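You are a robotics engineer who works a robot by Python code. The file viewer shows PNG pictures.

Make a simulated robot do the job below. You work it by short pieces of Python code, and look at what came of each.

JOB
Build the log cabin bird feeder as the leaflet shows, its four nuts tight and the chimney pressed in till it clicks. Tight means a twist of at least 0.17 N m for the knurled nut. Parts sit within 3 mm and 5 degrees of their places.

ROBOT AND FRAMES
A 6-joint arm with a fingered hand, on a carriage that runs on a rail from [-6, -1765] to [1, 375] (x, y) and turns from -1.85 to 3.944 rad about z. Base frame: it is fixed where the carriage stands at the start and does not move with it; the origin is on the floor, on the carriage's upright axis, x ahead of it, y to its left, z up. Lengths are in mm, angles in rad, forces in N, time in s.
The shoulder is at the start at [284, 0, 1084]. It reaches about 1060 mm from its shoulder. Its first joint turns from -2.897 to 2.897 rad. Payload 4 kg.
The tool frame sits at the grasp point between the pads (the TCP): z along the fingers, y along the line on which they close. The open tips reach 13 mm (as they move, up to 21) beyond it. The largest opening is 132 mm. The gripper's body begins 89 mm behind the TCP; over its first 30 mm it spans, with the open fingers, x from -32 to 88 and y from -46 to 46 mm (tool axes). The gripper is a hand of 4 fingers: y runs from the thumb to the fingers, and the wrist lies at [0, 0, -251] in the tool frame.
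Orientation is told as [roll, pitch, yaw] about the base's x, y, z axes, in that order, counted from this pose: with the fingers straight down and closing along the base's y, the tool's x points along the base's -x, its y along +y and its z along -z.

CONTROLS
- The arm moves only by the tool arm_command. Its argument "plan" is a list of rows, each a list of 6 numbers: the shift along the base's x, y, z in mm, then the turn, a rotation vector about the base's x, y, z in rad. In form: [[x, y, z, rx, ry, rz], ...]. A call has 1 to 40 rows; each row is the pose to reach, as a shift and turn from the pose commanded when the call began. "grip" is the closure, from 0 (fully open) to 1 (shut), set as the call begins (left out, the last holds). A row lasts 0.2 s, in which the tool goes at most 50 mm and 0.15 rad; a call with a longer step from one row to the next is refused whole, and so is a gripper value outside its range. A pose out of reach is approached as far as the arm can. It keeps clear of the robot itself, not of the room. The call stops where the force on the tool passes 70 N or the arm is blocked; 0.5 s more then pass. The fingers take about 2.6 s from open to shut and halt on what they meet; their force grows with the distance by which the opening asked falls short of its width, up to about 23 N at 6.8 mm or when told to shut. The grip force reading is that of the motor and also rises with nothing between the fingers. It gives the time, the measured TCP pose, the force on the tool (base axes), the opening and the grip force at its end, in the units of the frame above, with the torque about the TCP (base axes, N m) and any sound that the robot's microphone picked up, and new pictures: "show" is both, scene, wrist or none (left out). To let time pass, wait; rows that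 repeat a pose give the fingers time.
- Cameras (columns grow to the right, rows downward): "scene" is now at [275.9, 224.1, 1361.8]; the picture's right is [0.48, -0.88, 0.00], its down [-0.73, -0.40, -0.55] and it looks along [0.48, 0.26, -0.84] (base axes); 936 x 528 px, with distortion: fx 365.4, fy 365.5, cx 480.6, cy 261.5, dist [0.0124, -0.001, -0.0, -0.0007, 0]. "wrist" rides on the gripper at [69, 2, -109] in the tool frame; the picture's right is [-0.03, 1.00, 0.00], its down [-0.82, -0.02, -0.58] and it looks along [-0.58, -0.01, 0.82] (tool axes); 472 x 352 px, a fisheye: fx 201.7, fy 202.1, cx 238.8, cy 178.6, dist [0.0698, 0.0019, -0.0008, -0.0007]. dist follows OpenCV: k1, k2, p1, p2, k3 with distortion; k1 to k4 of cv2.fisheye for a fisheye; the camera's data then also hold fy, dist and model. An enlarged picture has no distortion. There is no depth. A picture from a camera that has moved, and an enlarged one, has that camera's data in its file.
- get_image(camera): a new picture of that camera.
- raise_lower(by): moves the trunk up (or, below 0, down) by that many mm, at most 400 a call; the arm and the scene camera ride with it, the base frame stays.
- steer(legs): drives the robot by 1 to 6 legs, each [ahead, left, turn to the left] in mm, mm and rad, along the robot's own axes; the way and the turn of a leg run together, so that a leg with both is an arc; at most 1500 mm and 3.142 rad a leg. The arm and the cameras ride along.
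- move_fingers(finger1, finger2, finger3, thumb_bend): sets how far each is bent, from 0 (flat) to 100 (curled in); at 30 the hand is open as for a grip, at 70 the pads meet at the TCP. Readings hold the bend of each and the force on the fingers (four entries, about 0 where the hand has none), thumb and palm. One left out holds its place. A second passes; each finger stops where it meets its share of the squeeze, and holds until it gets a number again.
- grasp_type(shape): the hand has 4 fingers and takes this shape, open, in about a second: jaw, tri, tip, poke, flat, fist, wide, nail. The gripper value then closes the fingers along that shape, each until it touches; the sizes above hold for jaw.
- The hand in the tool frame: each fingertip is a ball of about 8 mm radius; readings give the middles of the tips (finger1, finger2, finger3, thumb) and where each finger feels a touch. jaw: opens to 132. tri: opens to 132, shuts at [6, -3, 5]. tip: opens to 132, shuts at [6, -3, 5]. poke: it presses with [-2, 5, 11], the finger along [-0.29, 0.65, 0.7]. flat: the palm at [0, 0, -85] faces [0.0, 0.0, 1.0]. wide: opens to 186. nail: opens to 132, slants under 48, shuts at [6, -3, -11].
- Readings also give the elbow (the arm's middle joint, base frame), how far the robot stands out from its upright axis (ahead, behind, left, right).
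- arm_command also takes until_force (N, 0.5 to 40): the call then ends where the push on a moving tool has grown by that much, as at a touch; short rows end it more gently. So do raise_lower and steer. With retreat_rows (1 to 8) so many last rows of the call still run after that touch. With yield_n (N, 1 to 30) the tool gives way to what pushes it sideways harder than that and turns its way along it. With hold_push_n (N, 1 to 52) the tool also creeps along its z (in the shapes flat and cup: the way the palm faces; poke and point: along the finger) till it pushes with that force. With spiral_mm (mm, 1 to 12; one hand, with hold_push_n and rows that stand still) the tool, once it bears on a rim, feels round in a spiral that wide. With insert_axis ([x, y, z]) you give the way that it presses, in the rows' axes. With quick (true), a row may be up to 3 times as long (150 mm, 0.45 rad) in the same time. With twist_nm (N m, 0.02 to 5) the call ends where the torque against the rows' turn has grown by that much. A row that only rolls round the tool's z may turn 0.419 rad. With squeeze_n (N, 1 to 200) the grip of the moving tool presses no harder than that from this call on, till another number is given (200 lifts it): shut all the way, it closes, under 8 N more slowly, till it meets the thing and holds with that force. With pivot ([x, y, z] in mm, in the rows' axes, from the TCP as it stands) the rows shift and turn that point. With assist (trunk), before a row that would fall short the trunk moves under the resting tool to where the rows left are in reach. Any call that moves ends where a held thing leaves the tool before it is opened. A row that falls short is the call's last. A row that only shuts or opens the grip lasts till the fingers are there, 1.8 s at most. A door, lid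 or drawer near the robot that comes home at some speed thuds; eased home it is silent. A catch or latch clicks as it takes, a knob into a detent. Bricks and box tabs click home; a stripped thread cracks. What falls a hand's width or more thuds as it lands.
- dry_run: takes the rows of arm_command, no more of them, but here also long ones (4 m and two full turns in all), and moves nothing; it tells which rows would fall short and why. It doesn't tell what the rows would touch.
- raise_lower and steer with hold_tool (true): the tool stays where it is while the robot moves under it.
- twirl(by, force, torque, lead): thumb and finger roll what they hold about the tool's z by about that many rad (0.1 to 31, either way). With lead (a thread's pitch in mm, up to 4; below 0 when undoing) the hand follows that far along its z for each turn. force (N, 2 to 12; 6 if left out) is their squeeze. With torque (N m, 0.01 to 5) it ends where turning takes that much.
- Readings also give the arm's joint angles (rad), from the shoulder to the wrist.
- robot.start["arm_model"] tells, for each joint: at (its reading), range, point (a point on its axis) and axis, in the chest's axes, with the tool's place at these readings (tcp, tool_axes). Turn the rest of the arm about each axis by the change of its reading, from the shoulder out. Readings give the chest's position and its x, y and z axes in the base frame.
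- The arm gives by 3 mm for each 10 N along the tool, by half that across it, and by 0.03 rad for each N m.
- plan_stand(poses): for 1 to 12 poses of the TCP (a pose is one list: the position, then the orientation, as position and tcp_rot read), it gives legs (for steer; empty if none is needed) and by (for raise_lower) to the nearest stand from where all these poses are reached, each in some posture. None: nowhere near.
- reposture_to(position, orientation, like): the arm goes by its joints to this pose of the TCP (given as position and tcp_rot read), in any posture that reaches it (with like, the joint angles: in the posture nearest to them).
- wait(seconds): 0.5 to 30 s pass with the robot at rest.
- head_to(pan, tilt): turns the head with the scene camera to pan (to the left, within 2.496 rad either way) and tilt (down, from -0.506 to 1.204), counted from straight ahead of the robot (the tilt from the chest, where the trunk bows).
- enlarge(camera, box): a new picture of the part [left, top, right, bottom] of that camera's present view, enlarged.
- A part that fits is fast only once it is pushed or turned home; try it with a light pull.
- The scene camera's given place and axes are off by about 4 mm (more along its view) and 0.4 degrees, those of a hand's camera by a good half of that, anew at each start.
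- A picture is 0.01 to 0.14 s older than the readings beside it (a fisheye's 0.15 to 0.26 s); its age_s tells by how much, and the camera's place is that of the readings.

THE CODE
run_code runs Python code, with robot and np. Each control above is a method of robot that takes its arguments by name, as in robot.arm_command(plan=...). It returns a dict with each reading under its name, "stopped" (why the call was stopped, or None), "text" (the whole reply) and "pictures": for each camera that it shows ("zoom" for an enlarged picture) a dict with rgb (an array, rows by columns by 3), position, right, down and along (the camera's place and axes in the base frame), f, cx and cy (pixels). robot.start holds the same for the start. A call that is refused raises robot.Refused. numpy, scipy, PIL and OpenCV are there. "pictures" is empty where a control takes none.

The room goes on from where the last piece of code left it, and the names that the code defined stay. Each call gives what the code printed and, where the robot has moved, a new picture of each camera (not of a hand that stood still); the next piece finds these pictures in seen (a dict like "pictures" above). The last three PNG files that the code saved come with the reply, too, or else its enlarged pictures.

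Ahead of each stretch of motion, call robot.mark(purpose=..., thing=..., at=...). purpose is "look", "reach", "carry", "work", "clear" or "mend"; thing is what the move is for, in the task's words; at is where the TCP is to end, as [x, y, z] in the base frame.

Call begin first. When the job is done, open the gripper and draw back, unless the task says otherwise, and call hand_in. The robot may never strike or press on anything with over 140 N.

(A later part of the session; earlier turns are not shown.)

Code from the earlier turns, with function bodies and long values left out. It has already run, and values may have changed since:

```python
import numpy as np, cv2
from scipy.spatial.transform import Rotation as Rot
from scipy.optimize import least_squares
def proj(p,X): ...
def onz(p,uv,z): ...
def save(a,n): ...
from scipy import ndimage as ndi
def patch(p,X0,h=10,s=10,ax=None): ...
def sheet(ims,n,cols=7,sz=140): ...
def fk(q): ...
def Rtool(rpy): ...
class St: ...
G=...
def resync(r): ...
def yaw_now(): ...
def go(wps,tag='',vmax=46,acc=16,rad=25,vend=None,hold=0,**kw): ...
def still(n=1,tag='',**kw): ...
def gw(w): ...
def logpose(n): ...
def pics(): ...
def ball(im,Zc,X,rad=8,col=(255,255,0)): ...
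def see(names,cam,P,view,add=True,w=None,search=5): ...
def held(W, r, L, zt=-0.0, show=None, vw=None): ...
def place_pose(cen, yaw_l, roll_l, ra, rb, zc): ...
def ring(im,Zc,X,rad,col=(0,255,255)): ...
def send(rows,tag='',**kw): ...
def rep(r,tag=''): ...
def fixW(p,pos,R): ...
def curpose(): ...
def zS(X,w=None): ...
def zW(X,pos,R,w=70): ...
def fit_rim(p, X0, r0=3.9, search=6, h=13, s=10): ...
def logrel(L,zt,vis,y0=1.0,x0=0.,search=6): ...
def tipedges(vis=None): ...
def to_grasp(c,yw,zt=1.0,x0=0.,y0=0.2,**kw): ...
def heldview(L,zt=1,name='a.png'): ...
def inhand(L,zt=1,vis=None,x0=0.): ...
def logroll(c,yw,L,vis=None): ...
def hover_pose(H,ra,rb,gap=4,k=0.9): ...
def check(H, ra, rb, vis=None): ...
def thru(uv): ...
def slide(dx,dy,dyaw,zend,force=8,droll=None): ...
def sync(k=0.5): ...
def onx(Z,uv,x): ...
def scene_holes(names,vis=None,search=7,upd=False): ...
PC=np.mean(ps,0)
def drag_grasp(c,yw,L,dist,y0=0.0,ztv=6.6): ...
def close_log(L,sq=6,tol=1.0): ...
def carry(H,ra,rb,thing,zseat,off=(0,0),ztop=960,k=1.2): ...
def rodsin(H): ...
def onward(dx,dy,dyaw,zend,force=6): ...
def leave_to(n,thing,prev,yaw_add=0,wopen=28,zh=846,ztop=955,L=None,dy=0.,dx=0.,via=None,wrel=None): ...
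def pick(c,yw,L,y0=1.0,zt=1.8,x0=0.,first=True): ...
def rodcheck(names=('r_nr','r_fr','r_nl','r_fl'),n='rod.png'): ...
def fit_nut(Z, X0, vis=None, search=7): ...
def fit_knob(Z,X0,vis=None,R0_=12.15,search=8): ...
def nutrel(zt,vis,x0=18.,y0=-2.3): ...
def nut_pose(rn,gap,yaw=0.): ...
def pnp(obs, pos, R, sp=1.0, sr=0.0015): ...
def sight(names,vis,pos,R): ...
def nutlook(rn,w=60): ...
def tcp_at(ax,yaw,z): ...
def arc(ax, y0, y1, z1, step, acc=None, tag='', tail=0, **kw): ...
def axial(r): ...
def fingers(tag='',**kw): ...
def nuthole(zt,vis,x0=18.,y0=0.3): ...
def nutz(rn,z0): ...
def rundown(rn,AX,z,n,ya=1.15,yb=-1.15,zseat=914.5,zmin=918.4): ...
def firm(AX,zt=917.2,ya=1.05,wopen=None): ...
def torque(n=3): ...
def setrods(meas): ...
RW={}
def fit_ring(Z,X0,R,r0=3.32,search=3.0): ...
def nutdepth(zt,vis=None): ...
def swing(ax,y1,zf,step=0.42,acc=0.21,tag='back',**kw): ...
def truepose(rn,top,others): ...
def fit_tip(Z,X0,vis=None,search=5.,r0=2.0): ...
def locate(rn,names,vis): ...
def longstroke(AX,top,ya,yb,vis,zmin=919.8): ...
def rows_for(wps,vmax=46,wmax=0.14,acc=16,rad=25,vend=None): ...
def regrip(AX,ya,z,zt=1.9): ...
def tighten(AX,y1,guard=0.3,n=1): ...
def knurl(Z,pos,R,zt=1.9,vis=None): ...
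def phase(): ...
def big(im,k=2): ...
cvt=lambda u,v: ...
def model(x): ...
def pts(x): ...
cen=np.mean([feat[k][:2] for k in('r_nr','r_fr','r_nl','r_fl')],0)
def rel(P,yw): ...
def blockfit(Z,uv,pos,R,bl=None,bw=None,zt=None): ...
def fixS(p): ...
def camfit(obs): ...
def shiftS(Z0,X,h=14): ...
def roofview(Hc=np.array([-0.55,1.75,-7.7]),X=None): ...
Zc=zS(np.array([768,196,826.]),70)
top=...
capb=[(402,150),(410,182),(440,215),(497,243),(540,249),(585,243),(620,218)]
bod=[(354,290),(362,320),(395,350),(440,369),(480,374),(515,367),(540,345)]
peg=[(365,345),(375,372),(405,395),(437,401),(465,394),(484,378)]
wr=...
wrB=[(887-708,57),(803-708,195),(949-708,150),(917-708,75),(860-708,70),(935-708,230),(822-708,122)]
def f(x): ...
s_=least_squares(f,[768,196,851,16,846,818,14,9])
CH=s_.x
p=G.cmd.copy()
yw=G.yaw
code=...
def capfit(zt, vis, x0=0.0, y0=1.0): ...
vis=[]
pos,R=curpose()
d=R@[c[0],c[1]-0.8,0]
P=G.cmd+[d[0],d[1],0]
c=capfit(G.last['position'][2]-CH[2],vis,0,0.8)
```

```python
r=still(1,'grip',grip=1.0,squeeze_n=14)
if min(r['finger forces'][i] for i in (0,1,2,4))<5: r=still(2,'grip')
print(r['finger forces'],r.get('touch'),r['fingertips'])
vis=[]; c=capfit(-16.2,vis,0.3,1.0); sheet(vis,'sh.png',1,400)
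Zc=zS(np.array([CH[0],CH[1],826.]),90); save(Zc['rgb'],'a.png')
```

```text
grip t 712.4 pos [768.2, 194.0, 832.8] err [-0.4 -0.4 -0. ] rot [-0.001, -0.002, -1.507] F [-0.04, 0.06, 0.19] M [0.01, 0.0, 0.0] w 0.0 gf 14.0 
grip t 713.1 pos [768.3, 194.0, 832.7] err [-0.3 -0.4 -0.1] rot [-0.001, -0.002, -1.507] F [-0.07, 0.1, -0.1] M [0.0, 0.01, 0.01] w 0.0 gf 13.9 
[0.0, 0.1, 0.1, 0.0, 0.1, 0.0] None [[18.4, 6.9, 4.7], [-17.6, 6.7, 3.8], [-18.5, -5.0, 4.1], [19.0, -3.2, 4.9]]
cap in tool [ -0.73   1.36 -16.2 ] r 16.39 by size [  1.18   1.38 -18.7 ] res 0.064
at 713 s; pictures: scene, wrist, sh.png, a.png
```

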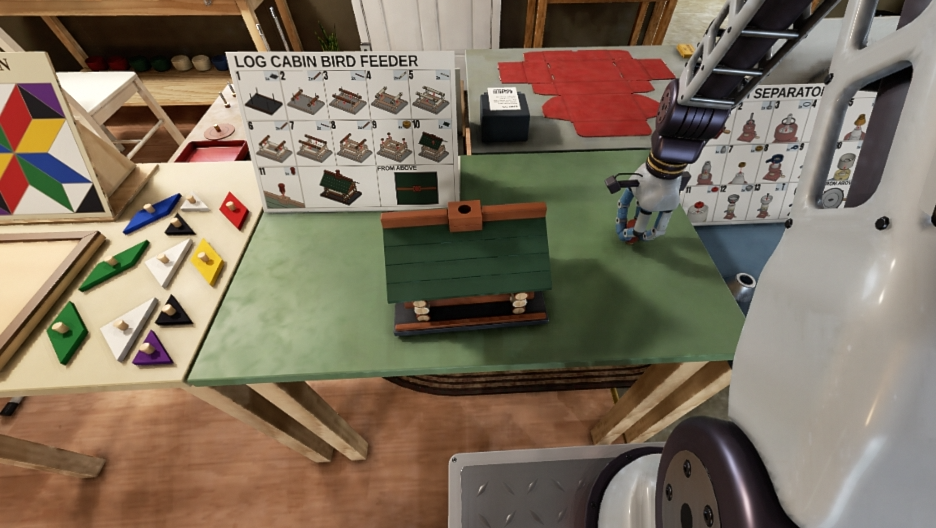

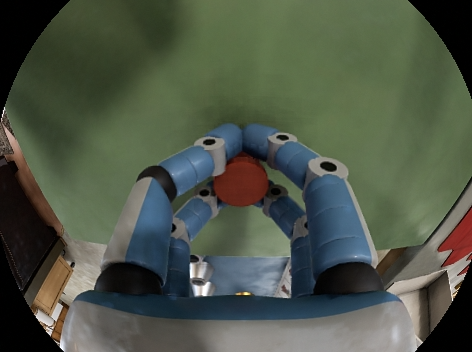

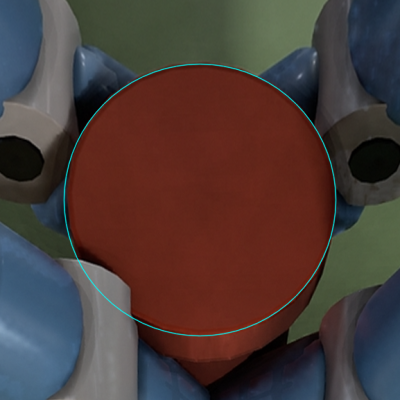

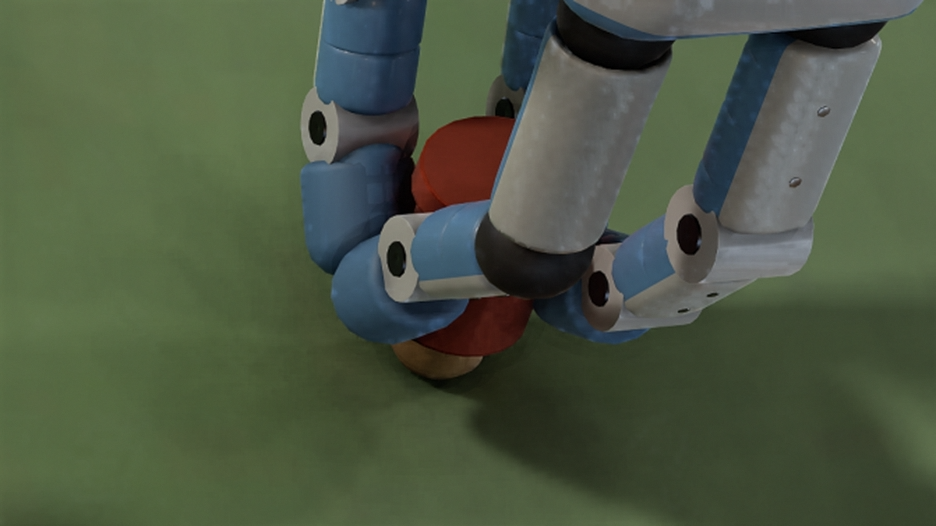

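```python
print(G.last['text'])
im=Zc['rgb'].copy()
for z,r_ in((CH[2],CH[3]),(CH[5],CH[6]),(802,CH[7])): ring(im,Zc,np.array([CH[0],CH[1],z]),r_)
save(im,'a.png')
pos,R=curpose(); Z=zW(pos+R@[0,1,0],pos,R,110); save(big(Z['rgb'],2),'b.png')
```

```text
time: 713.1
position: [768.3, 194.0, 832.7]
tcp_rot: [-0.001, -0.002, -1.507]
wrist_force: [-0.5, 0.0, 1.2]
mean force: [-0.07, 0.1, -0.1]
moment: [0.0, 0.01, 0.01]
grip_width: 0.0
grip_force: 13.9
shape: jaw
bend: [70.0, 71.0, 71.0, 70.0]
finger forces: [0.0, 0.1, 0.1, 0.0, 0.1, 0.0]
fingertips: [[18.4, 6.9, 4.7], [-17.6, 6.7, 3.8], [-18.5, -5.0, 4.1], [19.0, -3.2, 4.9]]
joint angles: [0.279, 0.651, 0.0, 1.993, -0.005, 0.499, -0.339]
elbow: [562.6, 251.9, 1398.1]
joints allow a turn about the tool's z of: [3.316, -2.618]
trunk travel left (down, up): [-398.0, 230.0]
robot x, y, heading: [2.0, 333.6, -0.002]
stands out: [827.0, 300.0, 271.0, 2330.0]
chest position: [285.6, 335.5, 1082.0]
chest axes: [[1.0, -0.0017, 0.0], [0.0017, 1.0, 0.0], [0.0, 0.0, 1.0]]
head pan, tilt: [-0.051, 0.901]
at 713 s; pictures: a.png, b.png
```

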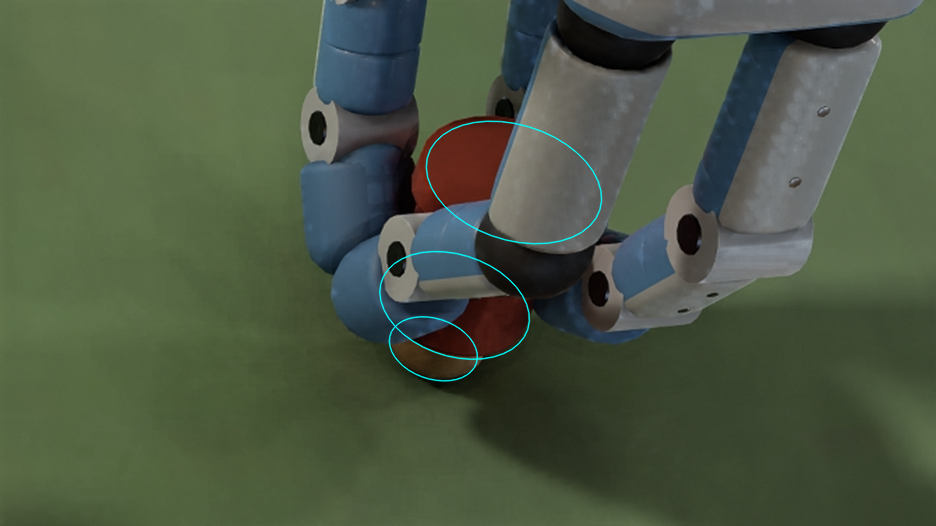

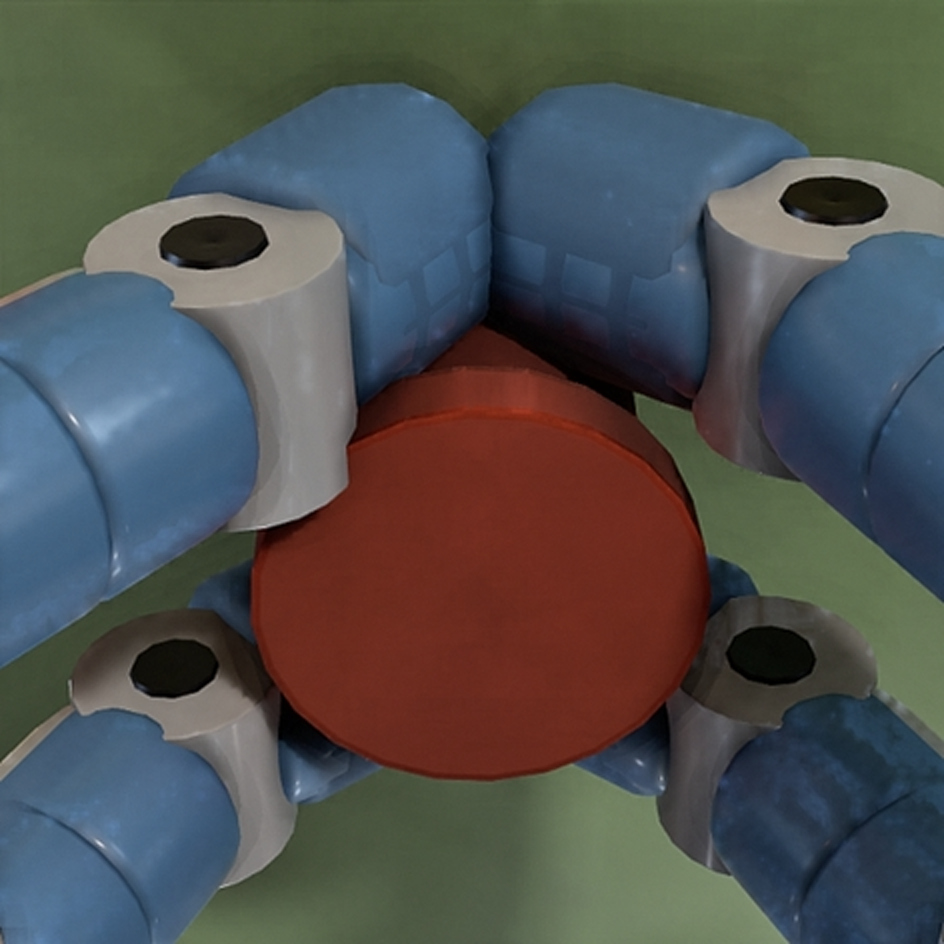

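```python
robot.mark(purpose='mend',thing='chimney',at=[float(G.cmd[0]+1.1),float(G.cmd[1]-17.8),833])
r=still(1,'open',grip=gw(42))
vis=[]; c=capfit(-16.2,vis,0.5,1.2); pos,R=curpose()
d=R@[c[0]-18.1,c[1]-0.8,0]; P=G.cmd+[d[0],d[1],0.3]
r=go([[*P,G.yaw]],'shift',vmax=9,acc=6,vend=5)
c=capfit(-16.1,vis,18,0.8); sheet(vis,'sh.png',2,400)
```

```text
open t 714.4 pos [767.6, 195.0, 833.4] err [-1.   0.6  0.6] rot [-0.003, -0.002, -1.507] F [-0.01, -0.2, 0.22] M [0.01, 0.02, -0.03] w 36.5 gf 11.4 
cap in tool [ -2.72   4.05 -16.2 ] r 16.44 by size [ -0.52   3.99 -19.  ] res 2.518
shift t 715.9 pos [772.0, 175.3, 833.4] err [0. 0. 0.] rot [-0.003, -0.002, -1.507] F [0.1, -0.6, -0.2] M [0.03, -0.02, -0.04] w 40.9 gf 0.0 STOP: stopped in row 4: the held thing left the tool; the commanded pose is now the measured one
cap in tool [ 25.23  -6.67 -16.1 ] r 18.07 by size [ 30.56  -5.63 -27.06] res 1.153
at 716 s; pictures: scene, wrist, sh.png
```

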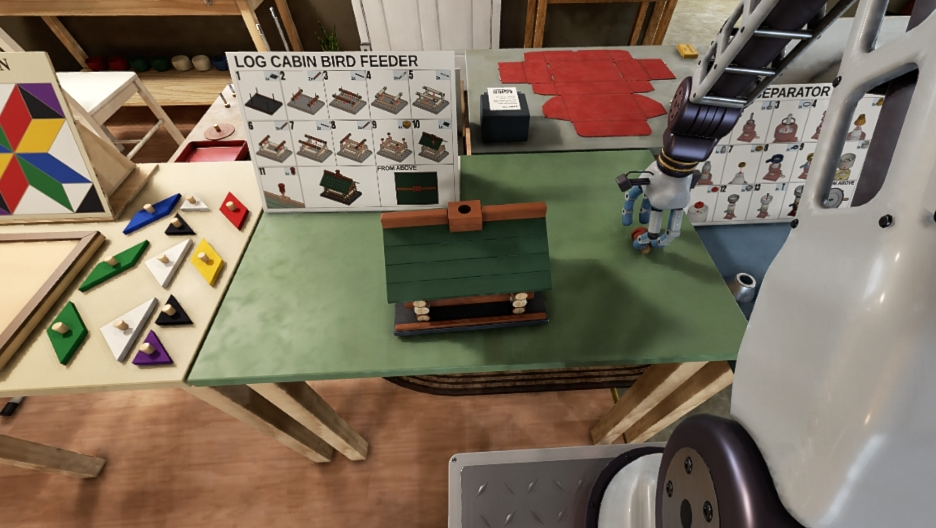

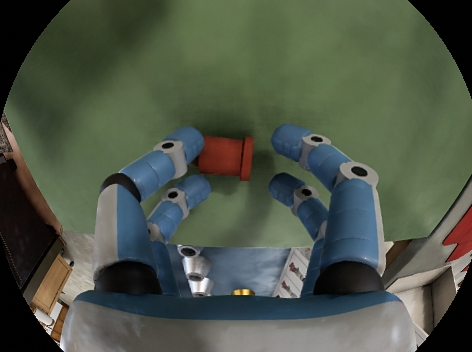

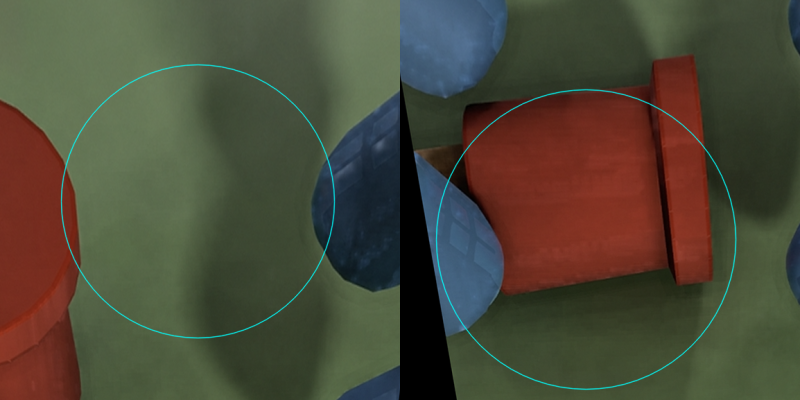

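```python
print(G.last['text'])
pos,R=curpose(); Zw=zW(np.array([762,186,816.]),pos,R,110); Zc=zS(np.array([762,186,816.]),110)
save(big(Zw['rgb'],2),'b.png'); save(Zc['rgb'],'a.png')
print(robot.start['arm_model'])
```

```text
time: 715.9
position: [772.0, 175.3, 833.4]
tcp_rot: [-0.003, -0.002, -1.507]
wrist_force: [0.1, -0.6, -0.2]
moment: [0.03, -0.02, -0.04]
grip_width: 40.9
grip_force: 0.0
shape: jaw
bend: [58.0, 57.0, 57.0, 58.0]
finger forces: [0.0, 0.1, 0.0, 0.0, 0.1, 0.0]
fingertips: [[17.4, 28.8, 5.7], [-19.0, 29.2, 4.4], [-18.5, -28.7, 5.9], [18.1, -29.1, 6.1]]
joint angles: [0.314, 0.663, 0.0, 1.963, -0.005, 0.517, -0.374]
elbow: [561.8, 245.8, 1392.5]
joints allow a turn about the tool's z of: [3.316, -2.618]
trunk travel left (down, up): [-398.0, 230.0]
robot x, y, heading: [2.0, 333.6, -0.002]
stands out: [838.0, 300.0, 271.0, 2330.0]
chest position: [285.5, 335.5, 1082.0]
chest axes: [[1.0, -0.0017, 0.0], [0.0017, 1.0, 0.0], [0.0, 0.0, 1.0]]
head pan, tilt: [-0.051, 0.901]
stopped in row 4: the held thing left the tool; the commanded pose is now the measured one
{'at': [-0.2241, -0.36006, 0.0, 2.21674, -0.00017, 1.28491, -1.34652], 'range': [[-2.86234, 2.86234], [-1.46608, 2.05949], [0.0, 0.0], [0.03491, 2.56563], [-2.86234, 2.86234], [-2.00713, 2.00713], [-3.00197, 3.00197]], 'point': [[0.0, 0.0, -162.5], [0.0, 0.0, 0.0], [-43.7, -10.0, 119.0], [-109.1, -24.9, 410.9], [14.4, 3.3, 415.4], [253.6, 57.8, 343.3], [253.6, 57.8, 273.3]], 'axis': [[0.0, 0.0, -1.0], [-0.2223, 0.975, 0.0], [0.0, 0.0, 0.0], [-0.2223, 0.975, 0.0], [0.9354, 0.2133, -0.2819], [-0.2223, 0.975, -0.0001], [0.0001, -0.0001, -1.0]], 'slides': [False, False, False, False, False, False, False], 'tcp': [253.6, 57.8, 92.0], 'tool_axes': [[-1.0, 0.0, -0.0001], [0.0, 1.0, -0.0001], [0.0001, -0.0001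, -1.0]]}
at 716 s; pictures: b.png, a.png
```

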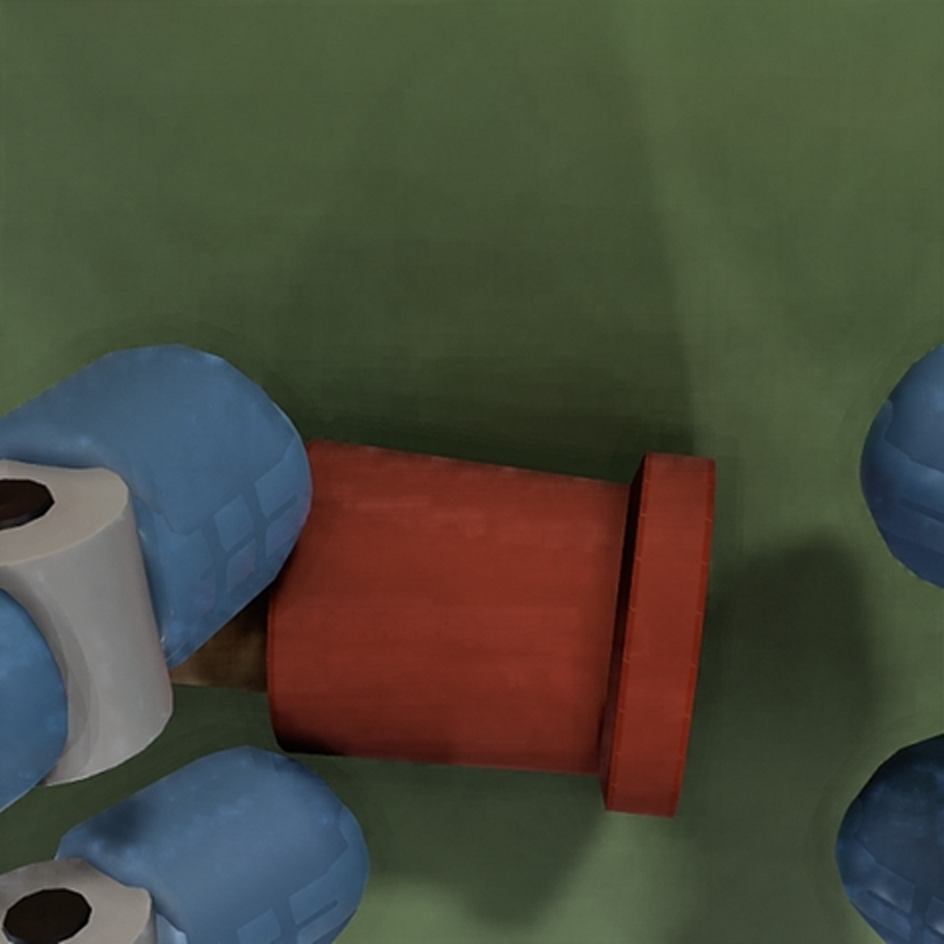

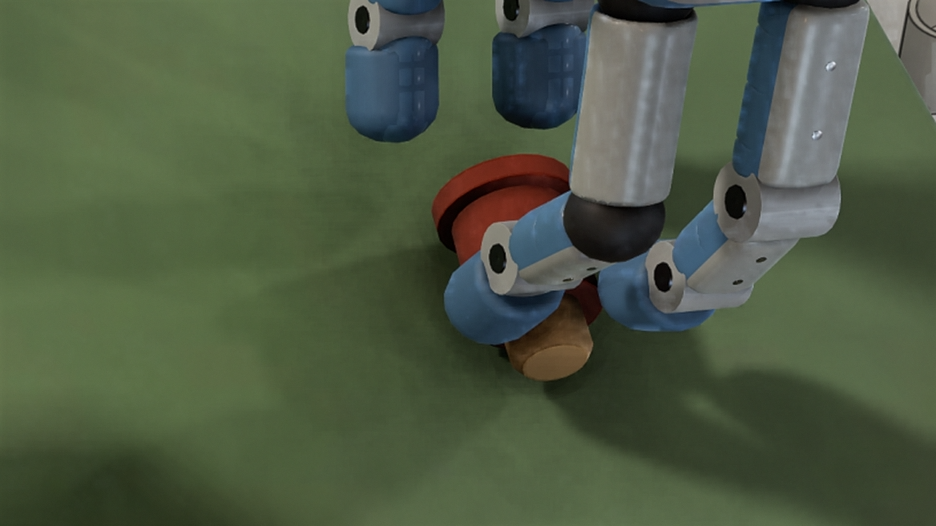

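```python
code='''
def chim_circ(T,a,s_,r_,n=240):
    a=a/np.linalg.norm(a); u=np.cross(a,[0.1,0.2,1.] if abs(a[2])<.8 else [1.,0,0]); u/=np.linalg.norm(u); v=np.cross(a,u); t=np.linspace(0,2*np.pi,n)
    return T-a*s_+r_*(np.outer(np.cos(t),u)+np.outer(np.sin(t),v))
def polydist(P,uv):
    A,B=P[:-1],P[1:]; d=B-A; t=np.clip(((uv-A)*d).sum(1)/np.maximum((d*d).sum(1),1e-9),0,1); return np.linalg.norm(A+t[:,None]*d-uv,axis=1).min()
CG=dict(top=(0,15.95),capb=(5.2,15.95),bod=(34.4,14.1),pegc=(47.0,9.0),peg=(49.0,7.0))
def chim_draw(im,Z,T,a,k=1):
    for n,(s_,r_) in CG.items(): cv2.polylines(im,[(proj(Z,chim_circ(T,a,s_,r_))*k*16).astype(np.int32)],False,(0,255,255),1,cv2.LINE_AA,4)
    return im
'''
exec(code); open('hlp.py','a').write(code)
h=lambda P:[((u-.5)/2,(v-.5)/2) for u,v in P]
OB=[(Zw,'top',h([(715,460),(710,550),(700,665),(685,760),(675,816)])),(Zw,'capb',h([(646,454),(632,540),(620,640),(610,730),(606,808)])),(Zw,'bod',h([(315,442),(270,610),(269,680),(277,748)])),
    (Zc,'top',[(433,205),(445,182),(480,162),(520,154),(555,160)]),(Zc,'capb',[(440,225),(455,203),(485,186),(520,177),(550,178)]),(Zc,'peg',[(522,368),(540,350),(570,344),(589,352),(580,371),(548,381)])]
av=lambda x:np.array([np.cos(x[3])*np.cos(x[4]),np.sin(x[3])*np.cos(x[4]),np.sin(x[4])])
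def f(x):
    o=[]
    for Z,n,P in OB:
        s_,r_=CG[n] if n!='peg' else (x[5],x[6]); C=proj(Z,chim_circ(x[:3],av(x),s_,r_)); o+=[polydist(C,np.array(uv))*(1 if Z is Zc else .6) for uv in P]
    return np.r_[o,(x[5]-49)*2]
s_=least_squares(f,[779,187,816,0,0.06,49,7],x_scale=[1,1,1,.03,.03,1,1],loss='soft_l1',f_scale=1.5); print(s_.x.round(3),np.abs(s_.fun).max()); T=s_.x[:3]; a=av(s_.x)
save(chim_draw(big(Zw['rgb'],2),Zw,T,a,2),'b.png'); save(chim_draw(Zc['rgb'].copy(),Zc,T,a),'a.png')
```

```text
[780.89 172.51 817.71  -0.01   0.14  47.41   7.73] 3.925534171302602
at 716 s; pictures: b.png, a.png
```

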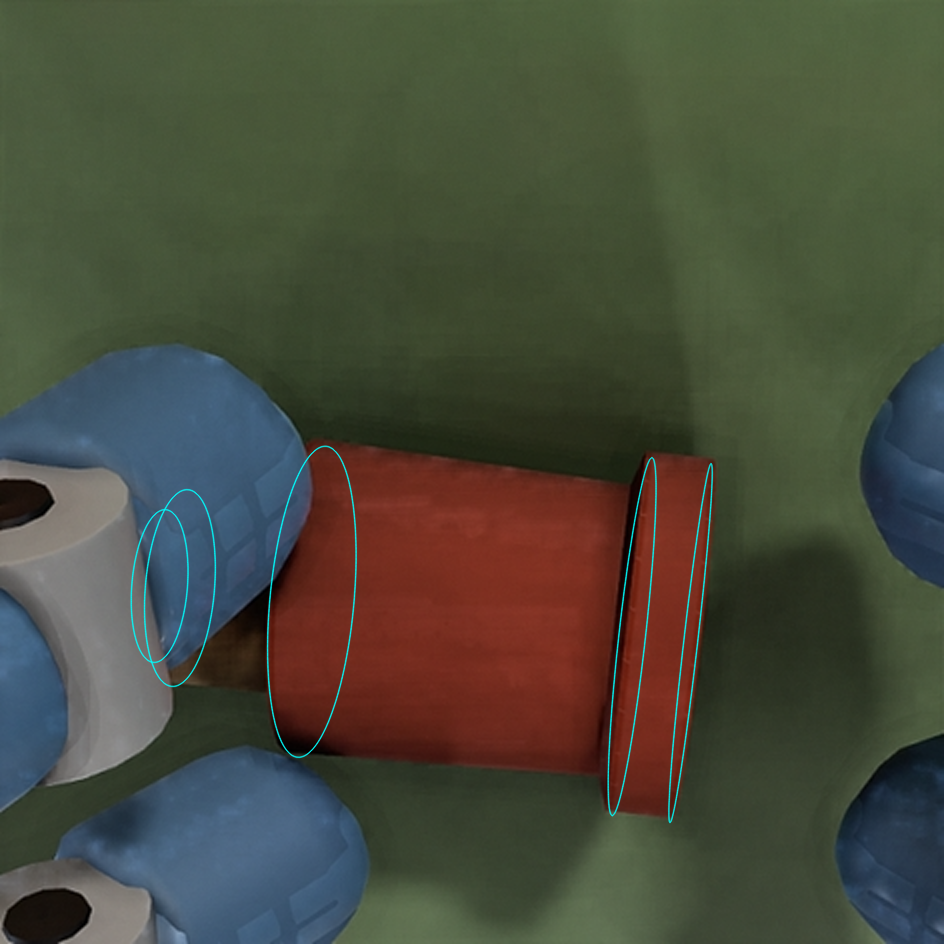

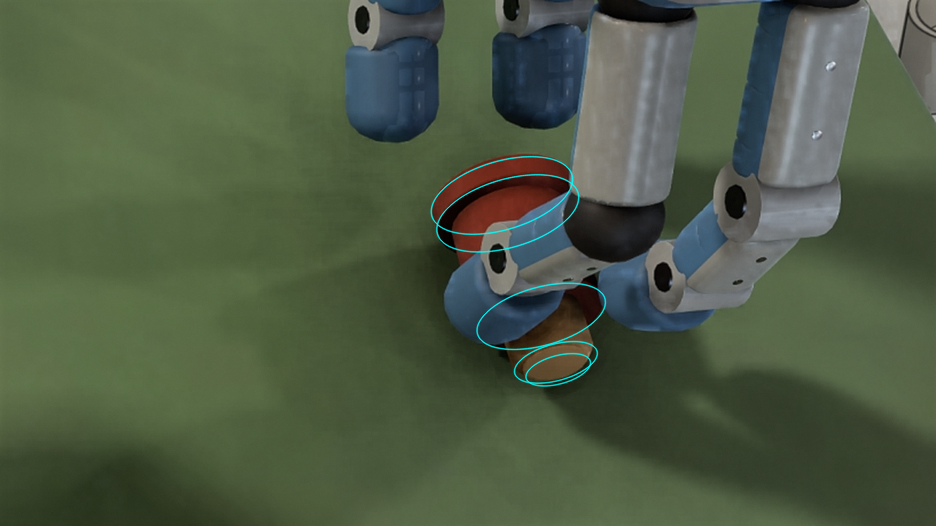

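```python
PT=np.array([18.1,0.8,4.5]); beta=0.75
def tcp_for(Pp,eul): return np.array(Pp)-Rtool(eul)@PT
e_pick=[0,-beta,-np.pi]; Pp=np.array([766.9,172.6,815.6]); Pg=tcp_for(Pp,e_pick); Ph=tcp_for(Pp+[18,0,32],e_pick)
e_fin=[0,np.pi/2-0.064-beta,0.0]; Pf=tcp_for(np.r_[cen,988+20.4],e_fin); print(Pg,Ph,Pf,Rtool(e_pick).round(2))
def relp(P,eul): return [float(v) for v in [*(np.array(P)-G.cmd),*(Rot.from_euler('xyz',eul)*G.R.inv()).as_rotvec()]]
e0=list(G.R.as_euler('xyz')); Rm=Rot.from_euler('xyz',e_pick); zt_=Rtool(e_pick)[:,2]
mid=lambda t:list((Rot.from_rotvec(-zt_*t)*Rm).as_euler('xyz'))
r=robot.dry_run(plan=[relp(G.cmd+[0,0,40],e0),relp(Ph+[0,0,10],e_pick),relp(Pg,e_pick),relp(Pg+[0,0,120],mid(.6)),relp([760,300,1060],mid(1.6)),relp([720,440,1060],mid(2.5)),relp(Pf+[0,0,40],e_fin),relp(Pf,e_fin)])
print(r['text']); print(mid(1.6),mid(np.pi))
```

```text
[756.72 173.4  831.23] [774.72 173.4  863.23] [701.5  523.13 999.24] [[ 0.73  0.   -0.68]
 [ 0.   -1.   -0.  ]
 [-0.68  0.   -0.73]]
every row is in reach
fingertips at the last pose, as now bent (base frame): [[685.0, 552.0, 1008.0], [711.0, 552.0, 983.0], [711.0, 494.0, 983.0], [684.0, 494.0, 1008.0]]
[np.float64(-0.7497872934481341), np.float64(0.019904840540537316), np.float64(-1.5494255015413492)] [np.float64(-1.140876622767514e-16), np.float64(0.75), np.float64(-4.490793585735763e-17)]
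at 716 s; pictures: scene, wrist
```

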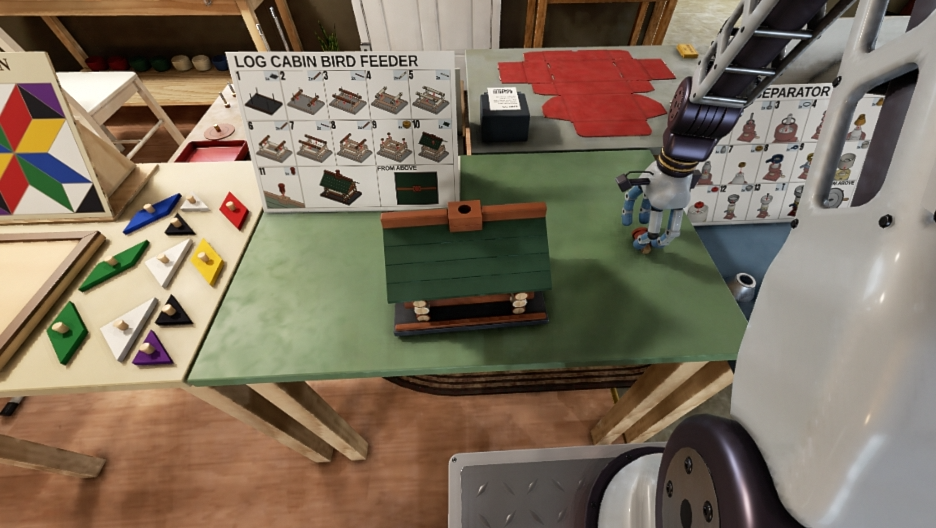

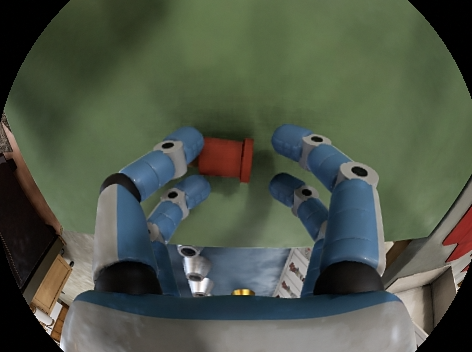

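```python
robot.mark(purpose='mend',thing='chimney',at=[float(v) for v in Pg])
G.yaw=-1.507; p=G.cmd.copy(); G.R=Rot.from_euler('z',G.yaw)
r=go([[p[0],p[1],880,G.yaw],[Ph[0],Ph[1],874,-np.pi,0,-beta],[*Ph,-np.pi,0,-beta]],'lean',acc=10,rad=[(14,40),(30,5)],vend=8); G.yaw=-np.pi
print(r['joint angles'],r['chest position'])
pos,R=curpose(); Zw=zW(np.array([770,172.5,816.]),pos,R,100); Zc=zS(np.array([757,172,816.]),90)
T0=np.array([780.9,172.5,816.5]); a0=np.array([1,0,0.064])
save(chim_draw(big(Zw['rgb'],2),Zw,T0,a0,2),'b.png'); save(chim_draw(Zc['rgb'].copy(),Zc,T0,a0),'a.png')
```

```text
lean t 720.2 pos [774.4, 173.1, 863.0] err [-0.3 -0.3 -0.2] rot [-0.009, -0.751, -3.137] F [1.3, 0.8, -0.7] M [-0.01, 0.03, -0.01] w 41.3 gf 0.1 
[0.239, 1.005, 0.0, 1.323, -0.159, 1.55, 1.393] [285.6, 335.5, 1082.0]
at 720 s; pictures: scene, wrist, b.png, a.png
```

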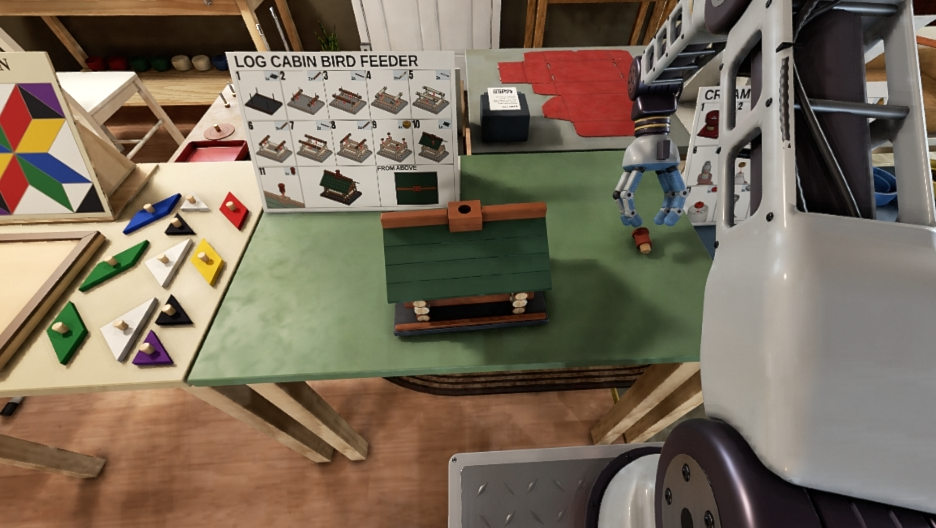

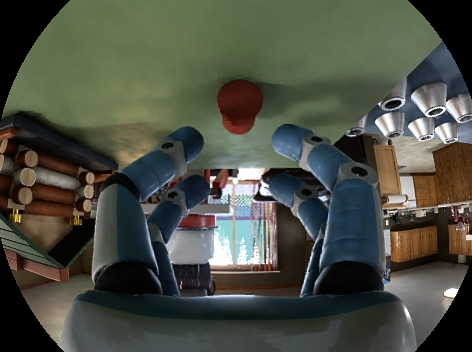

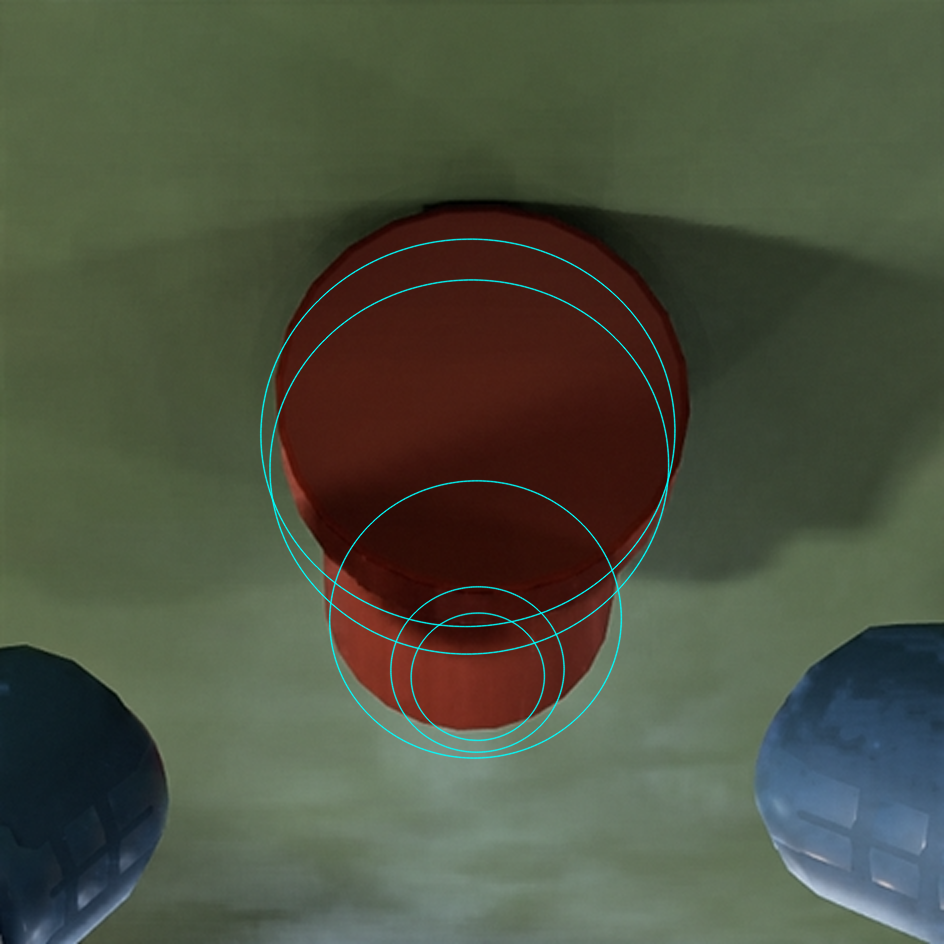

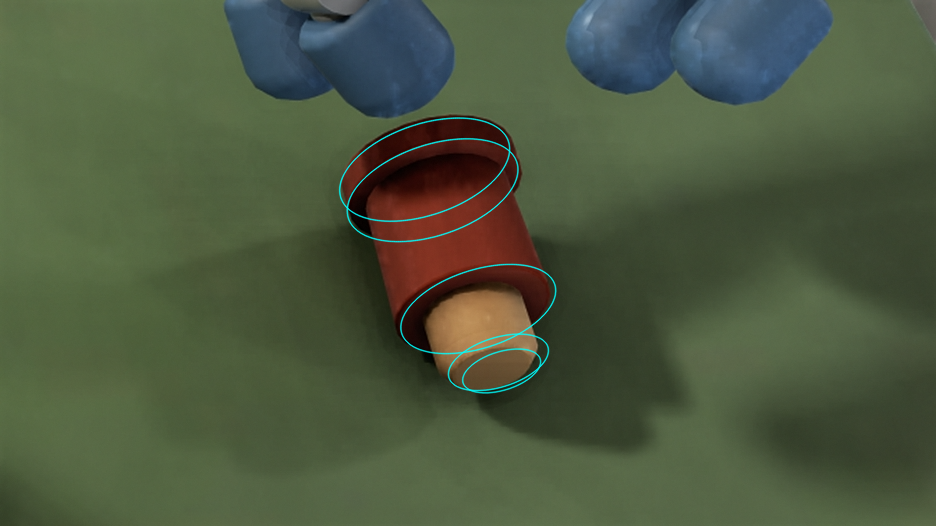

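```python
OS=[(Zc,'top',[(339,192),(350,162),(380,137),(420,120),(455,114),(490,118),(513,136)]),(Zc,'capb',[(349,222),(347,205),(362,178),(400,153),(450,138),(490,139),(515,153),(521,180)]),(Zc,'bod',[(398,333),(398,322),(415,295),(450,274),(500,264),(535,270),(551,290),(546,305),(410,345)]),(Zc,'peg',[(447,380),(455,365),(480,352),(510,347),(530,352),(533,365),(515,382),(485,391),(460,390)])]
OW=[(Zw,'top',h([(470,208),(400,222),(340,260),(295,320),(278,390),(290,460),(330,530),(400,577),(470,590),(560,575),(630,530),(675,465),(689,400),(672,325),(620,255),(550,217)])),(Zw,'bod',h([(326,600),(337,645),(370,692),(420,722),(470,730),(520,722),(570,692),(600,645),(612,600)]))]
def chfit(OB,x0,lying=True):
    def f(x):
        o=[]
        for Z,n,P in OB:
            s_,r_=CG[n] if n!='peg' else (x[5],x[6]); C=proj(Z,chim_circ(x[:3],av(x),s_,r_)); o+=[polydist(C,np.array(uv)) for uv in P]
        return np.r_[o,(x[5]-49)*1,(x[6]-7.5)*.1,(x[2]-816.5)*3*lying,(x[4]-.064)*60*lying]
    s_=least_squares(f,x0,x_scale=[1,1,1,.03,.03,1,1],loss='soft_l1',f_scale=1.5); print(s_.x.round(3),np.abs(s_.fun).max().round(1)); return s_.x
xs=chfit(OS,[781,172.5,816.5,-.03,.064,49,7.5]); xw=chfit(OW,[784,171.5,816.5,-.05,.064,49,7.5]); xw2=chfit(OW,xw,False)
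Zs_=zW(np.array([685,450,900.]),pos,R,260); RW['side']=Zs_; save(big(Zs_['rgb'],2),'a.png')
```

```text
[781.71 171.58 816.61  -0.04   0.09  48.65   7.61] 5.1
[780.84 171.26 813.57  -0.05   0.06  49.     7.5 ] 8.8
[780.58 171.26 813.37  -0.05   0.06  49.     7.5 ] 2.0
at 720 s; pictures: a.png
```

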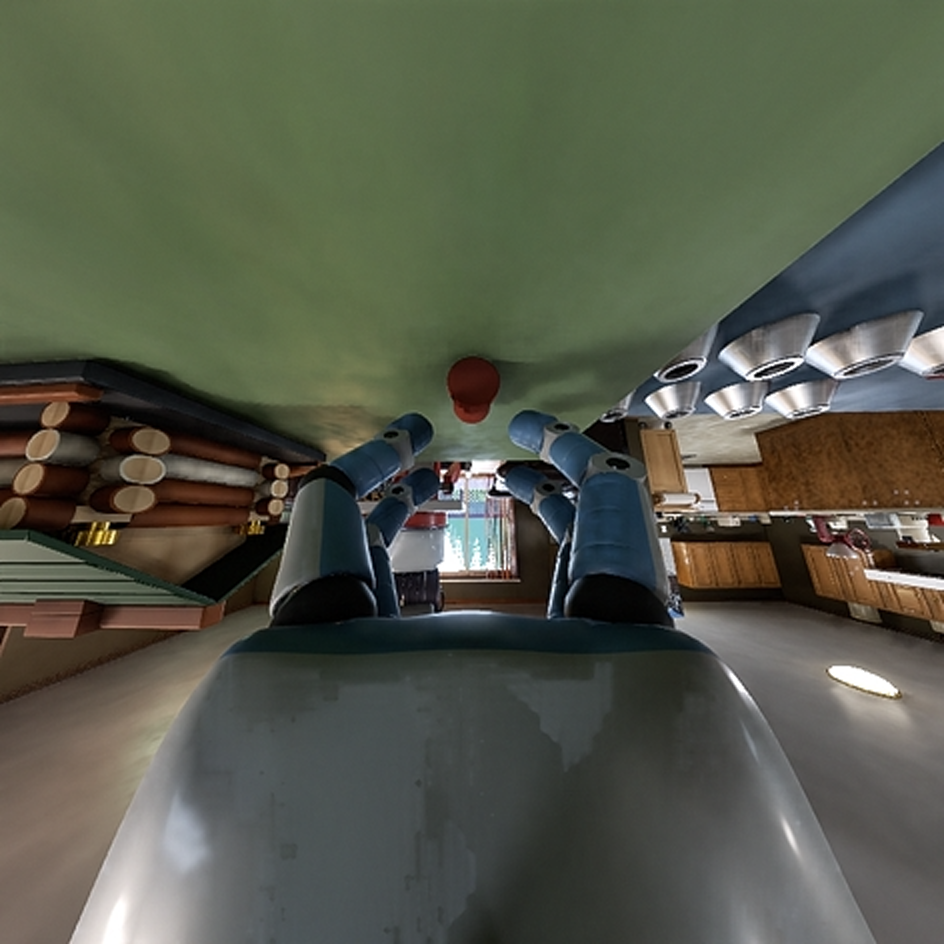

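```python
z=robot.enlarge(camera='wrist',box=[0,130,110,260])['pictures']['zoom']; RW['side']=fixW(z,pos,R) if False else z; save(big(z['rgb'][::-1,::-1].copy(),2),'a.png')
T=xw2[:3]; a=av(xw2); Pp=T-14*a; e_pick=[0,-beta,-np.pi+xw2[3]]
Pg=tcp_for(Pp,e_pick)+(G.cmd-pos)*0.5; print(Pp,Pg)
r=go([[*(Pg+[7,0,13]),e_pick[2],0,-beta],[*Pg,e_pick[2],0,-beta]],'down',vmax=12,acc=7,vend=4,rad=5); G.yaw=e_pick[2]
pos,R=curpose(); Zw=zW(T,pos,R,80); Zc=zS(np.array([757,172,816.]),90)
save(chim_draw(big(Zw['rgb'],2),Zw,T,a,2),'b.png'); save(chim_draw(Zc['rgb'].copy(),Zc,xs[:3],av(xs)),'c.png')
```

```text
[766.62 171.99 812.51] [756.66 173.46 828.25]
down t 721.9 pos [755.9, 173.5, 828.3] err [-0.8  0.   0. ] rot [-0.001, -0.75, 3.088] F [0.0, 0.6, -0.1] M [-0.01, 0.01, 0.05] w 41.3 gf 0.1
at 722 s; pictures: scene, wrist, a.png, b.png, c.png
```

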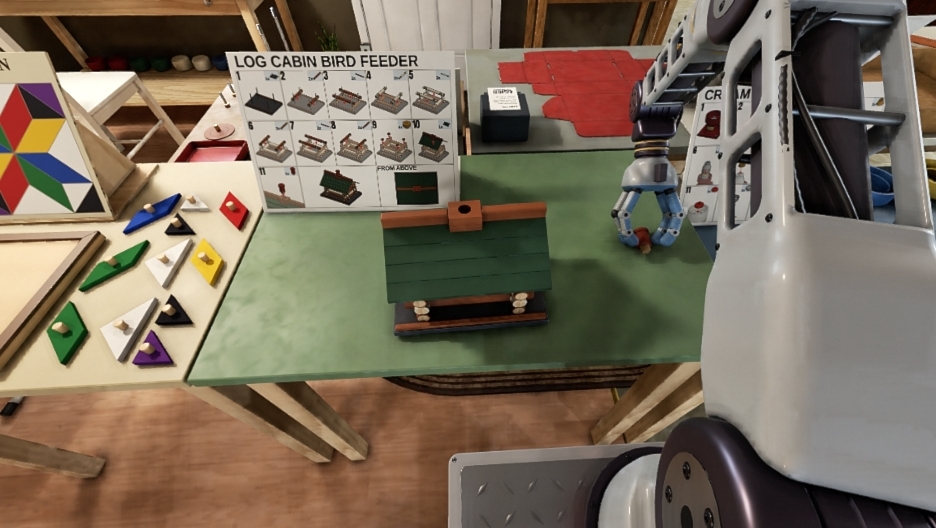

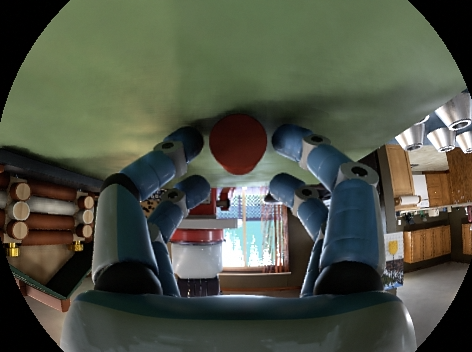

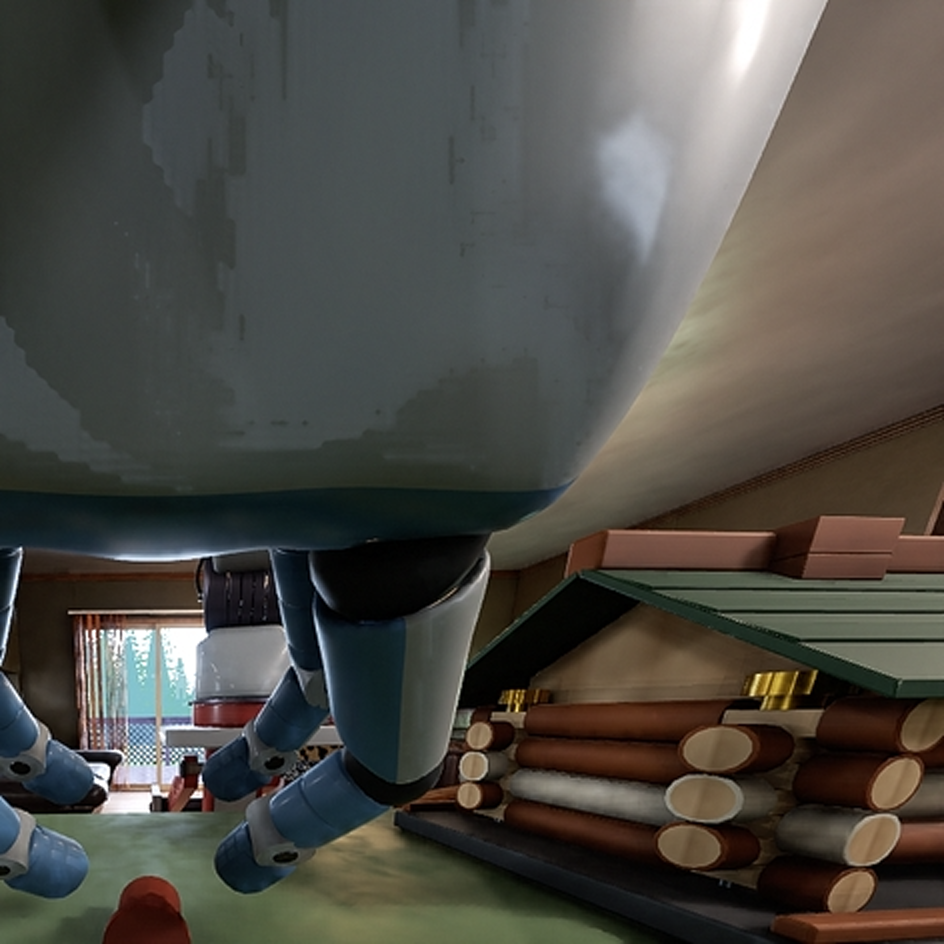

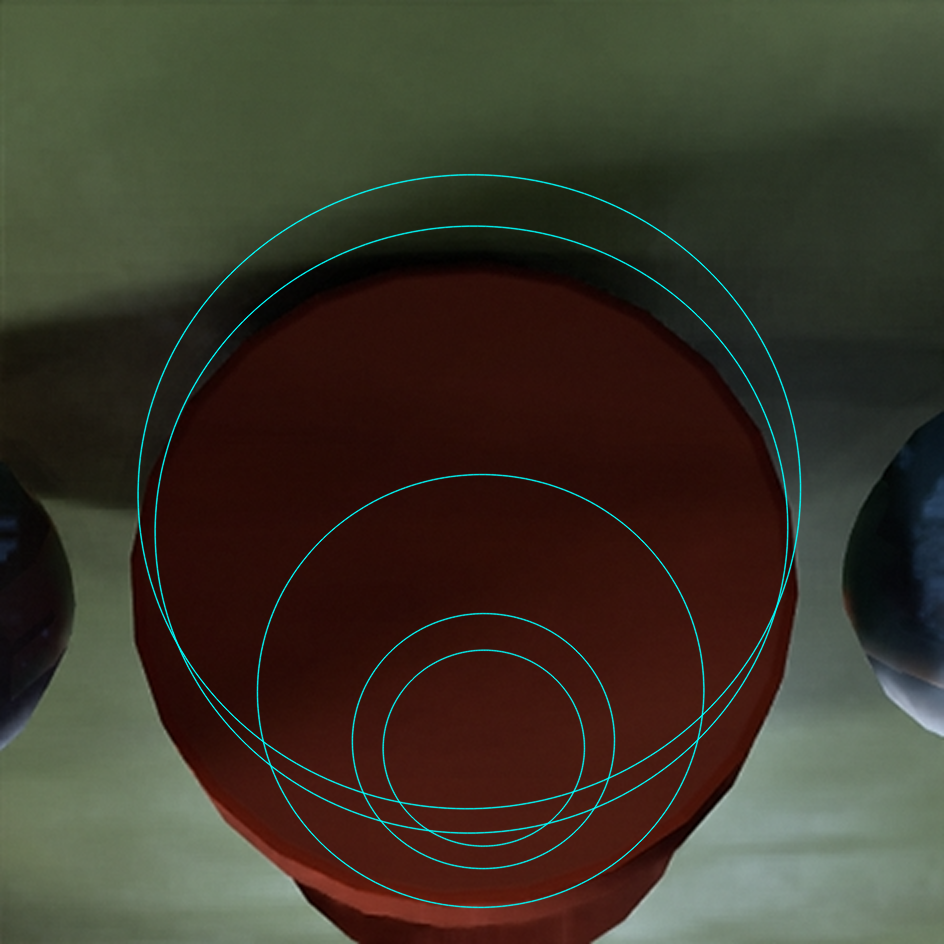

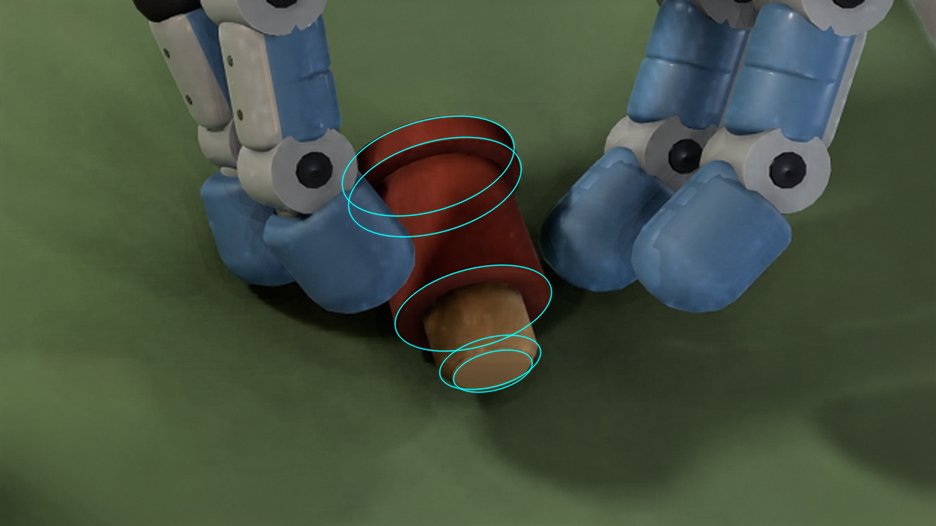

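```python
code='''
def redrim(Z,T,a,s_,r_,angs=None,half=45):
    # edge points of the red outline near the drawn circle
    f=np.log(ndi.gaussian_filter(Z['rgb'].astype(float),(1,1,0))+4); g=f[...,0]-f[...,1]; C=proj(Z,chim_circ(T,a,s_,r_,73))[:-1]; c=C.mean(0); out=[]
    for p in C:
        n=(p-c)/np.linalg.norm(p-c)
        if angs is not None and not angs(n): continue
        t=np.arange(-half,half,.25); q=p+t[:,None]*n; v=ndi.map_coordinates(g,[q[:,1],q[:,0]],order=1,mode='nearest'); d=-np.gradient(v); k=d.argmax()
        if v[min(k+12,len(v)-1)]<0.15 and v[max(k-12,0)]>0.45: out.append(tuple(q[k]))
    return out
'''
exec(code); open('hlp.py','a').write(code)
T1=T+[0,0,4.4]; P1=redrim(Zw,T1,a,0,15.95,angs=lambda n:n[1]<0.25,half=14); print(len(P1))
P2=h([(300,890),(330,925),(352,943),(592,943),(630,915),(662,872)]); P3=h([(250,850),(330,893),(420,908),(520,903),(600,880)])
x=chfit([(Zw,'top',P1),(Zw,'bod',P2)],np.r_[T1,xw2[3:]],False)
x=least_squares(lambda q:[polydist(proj(Zw,chim_circ(q,a,0,15.95)),np.array(uv)) for uv in P1],T1,loss='soft_l1').x; print(x)
off=x-14*a-(pos+R@PT); print('pinch point off',off.round(2))
save(chim_draw(big(Zw['rgb'],2),Zw,x,a,2),'b.png')
```

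```text
43
[779.51 171.69 817.37  -0.06   0.06  49.     7.5 ] 1.6
[779.5  171.7  817.38]
pinch point off [-0.48  0.26  3.85]
at 722 s; pictures: b.png
```

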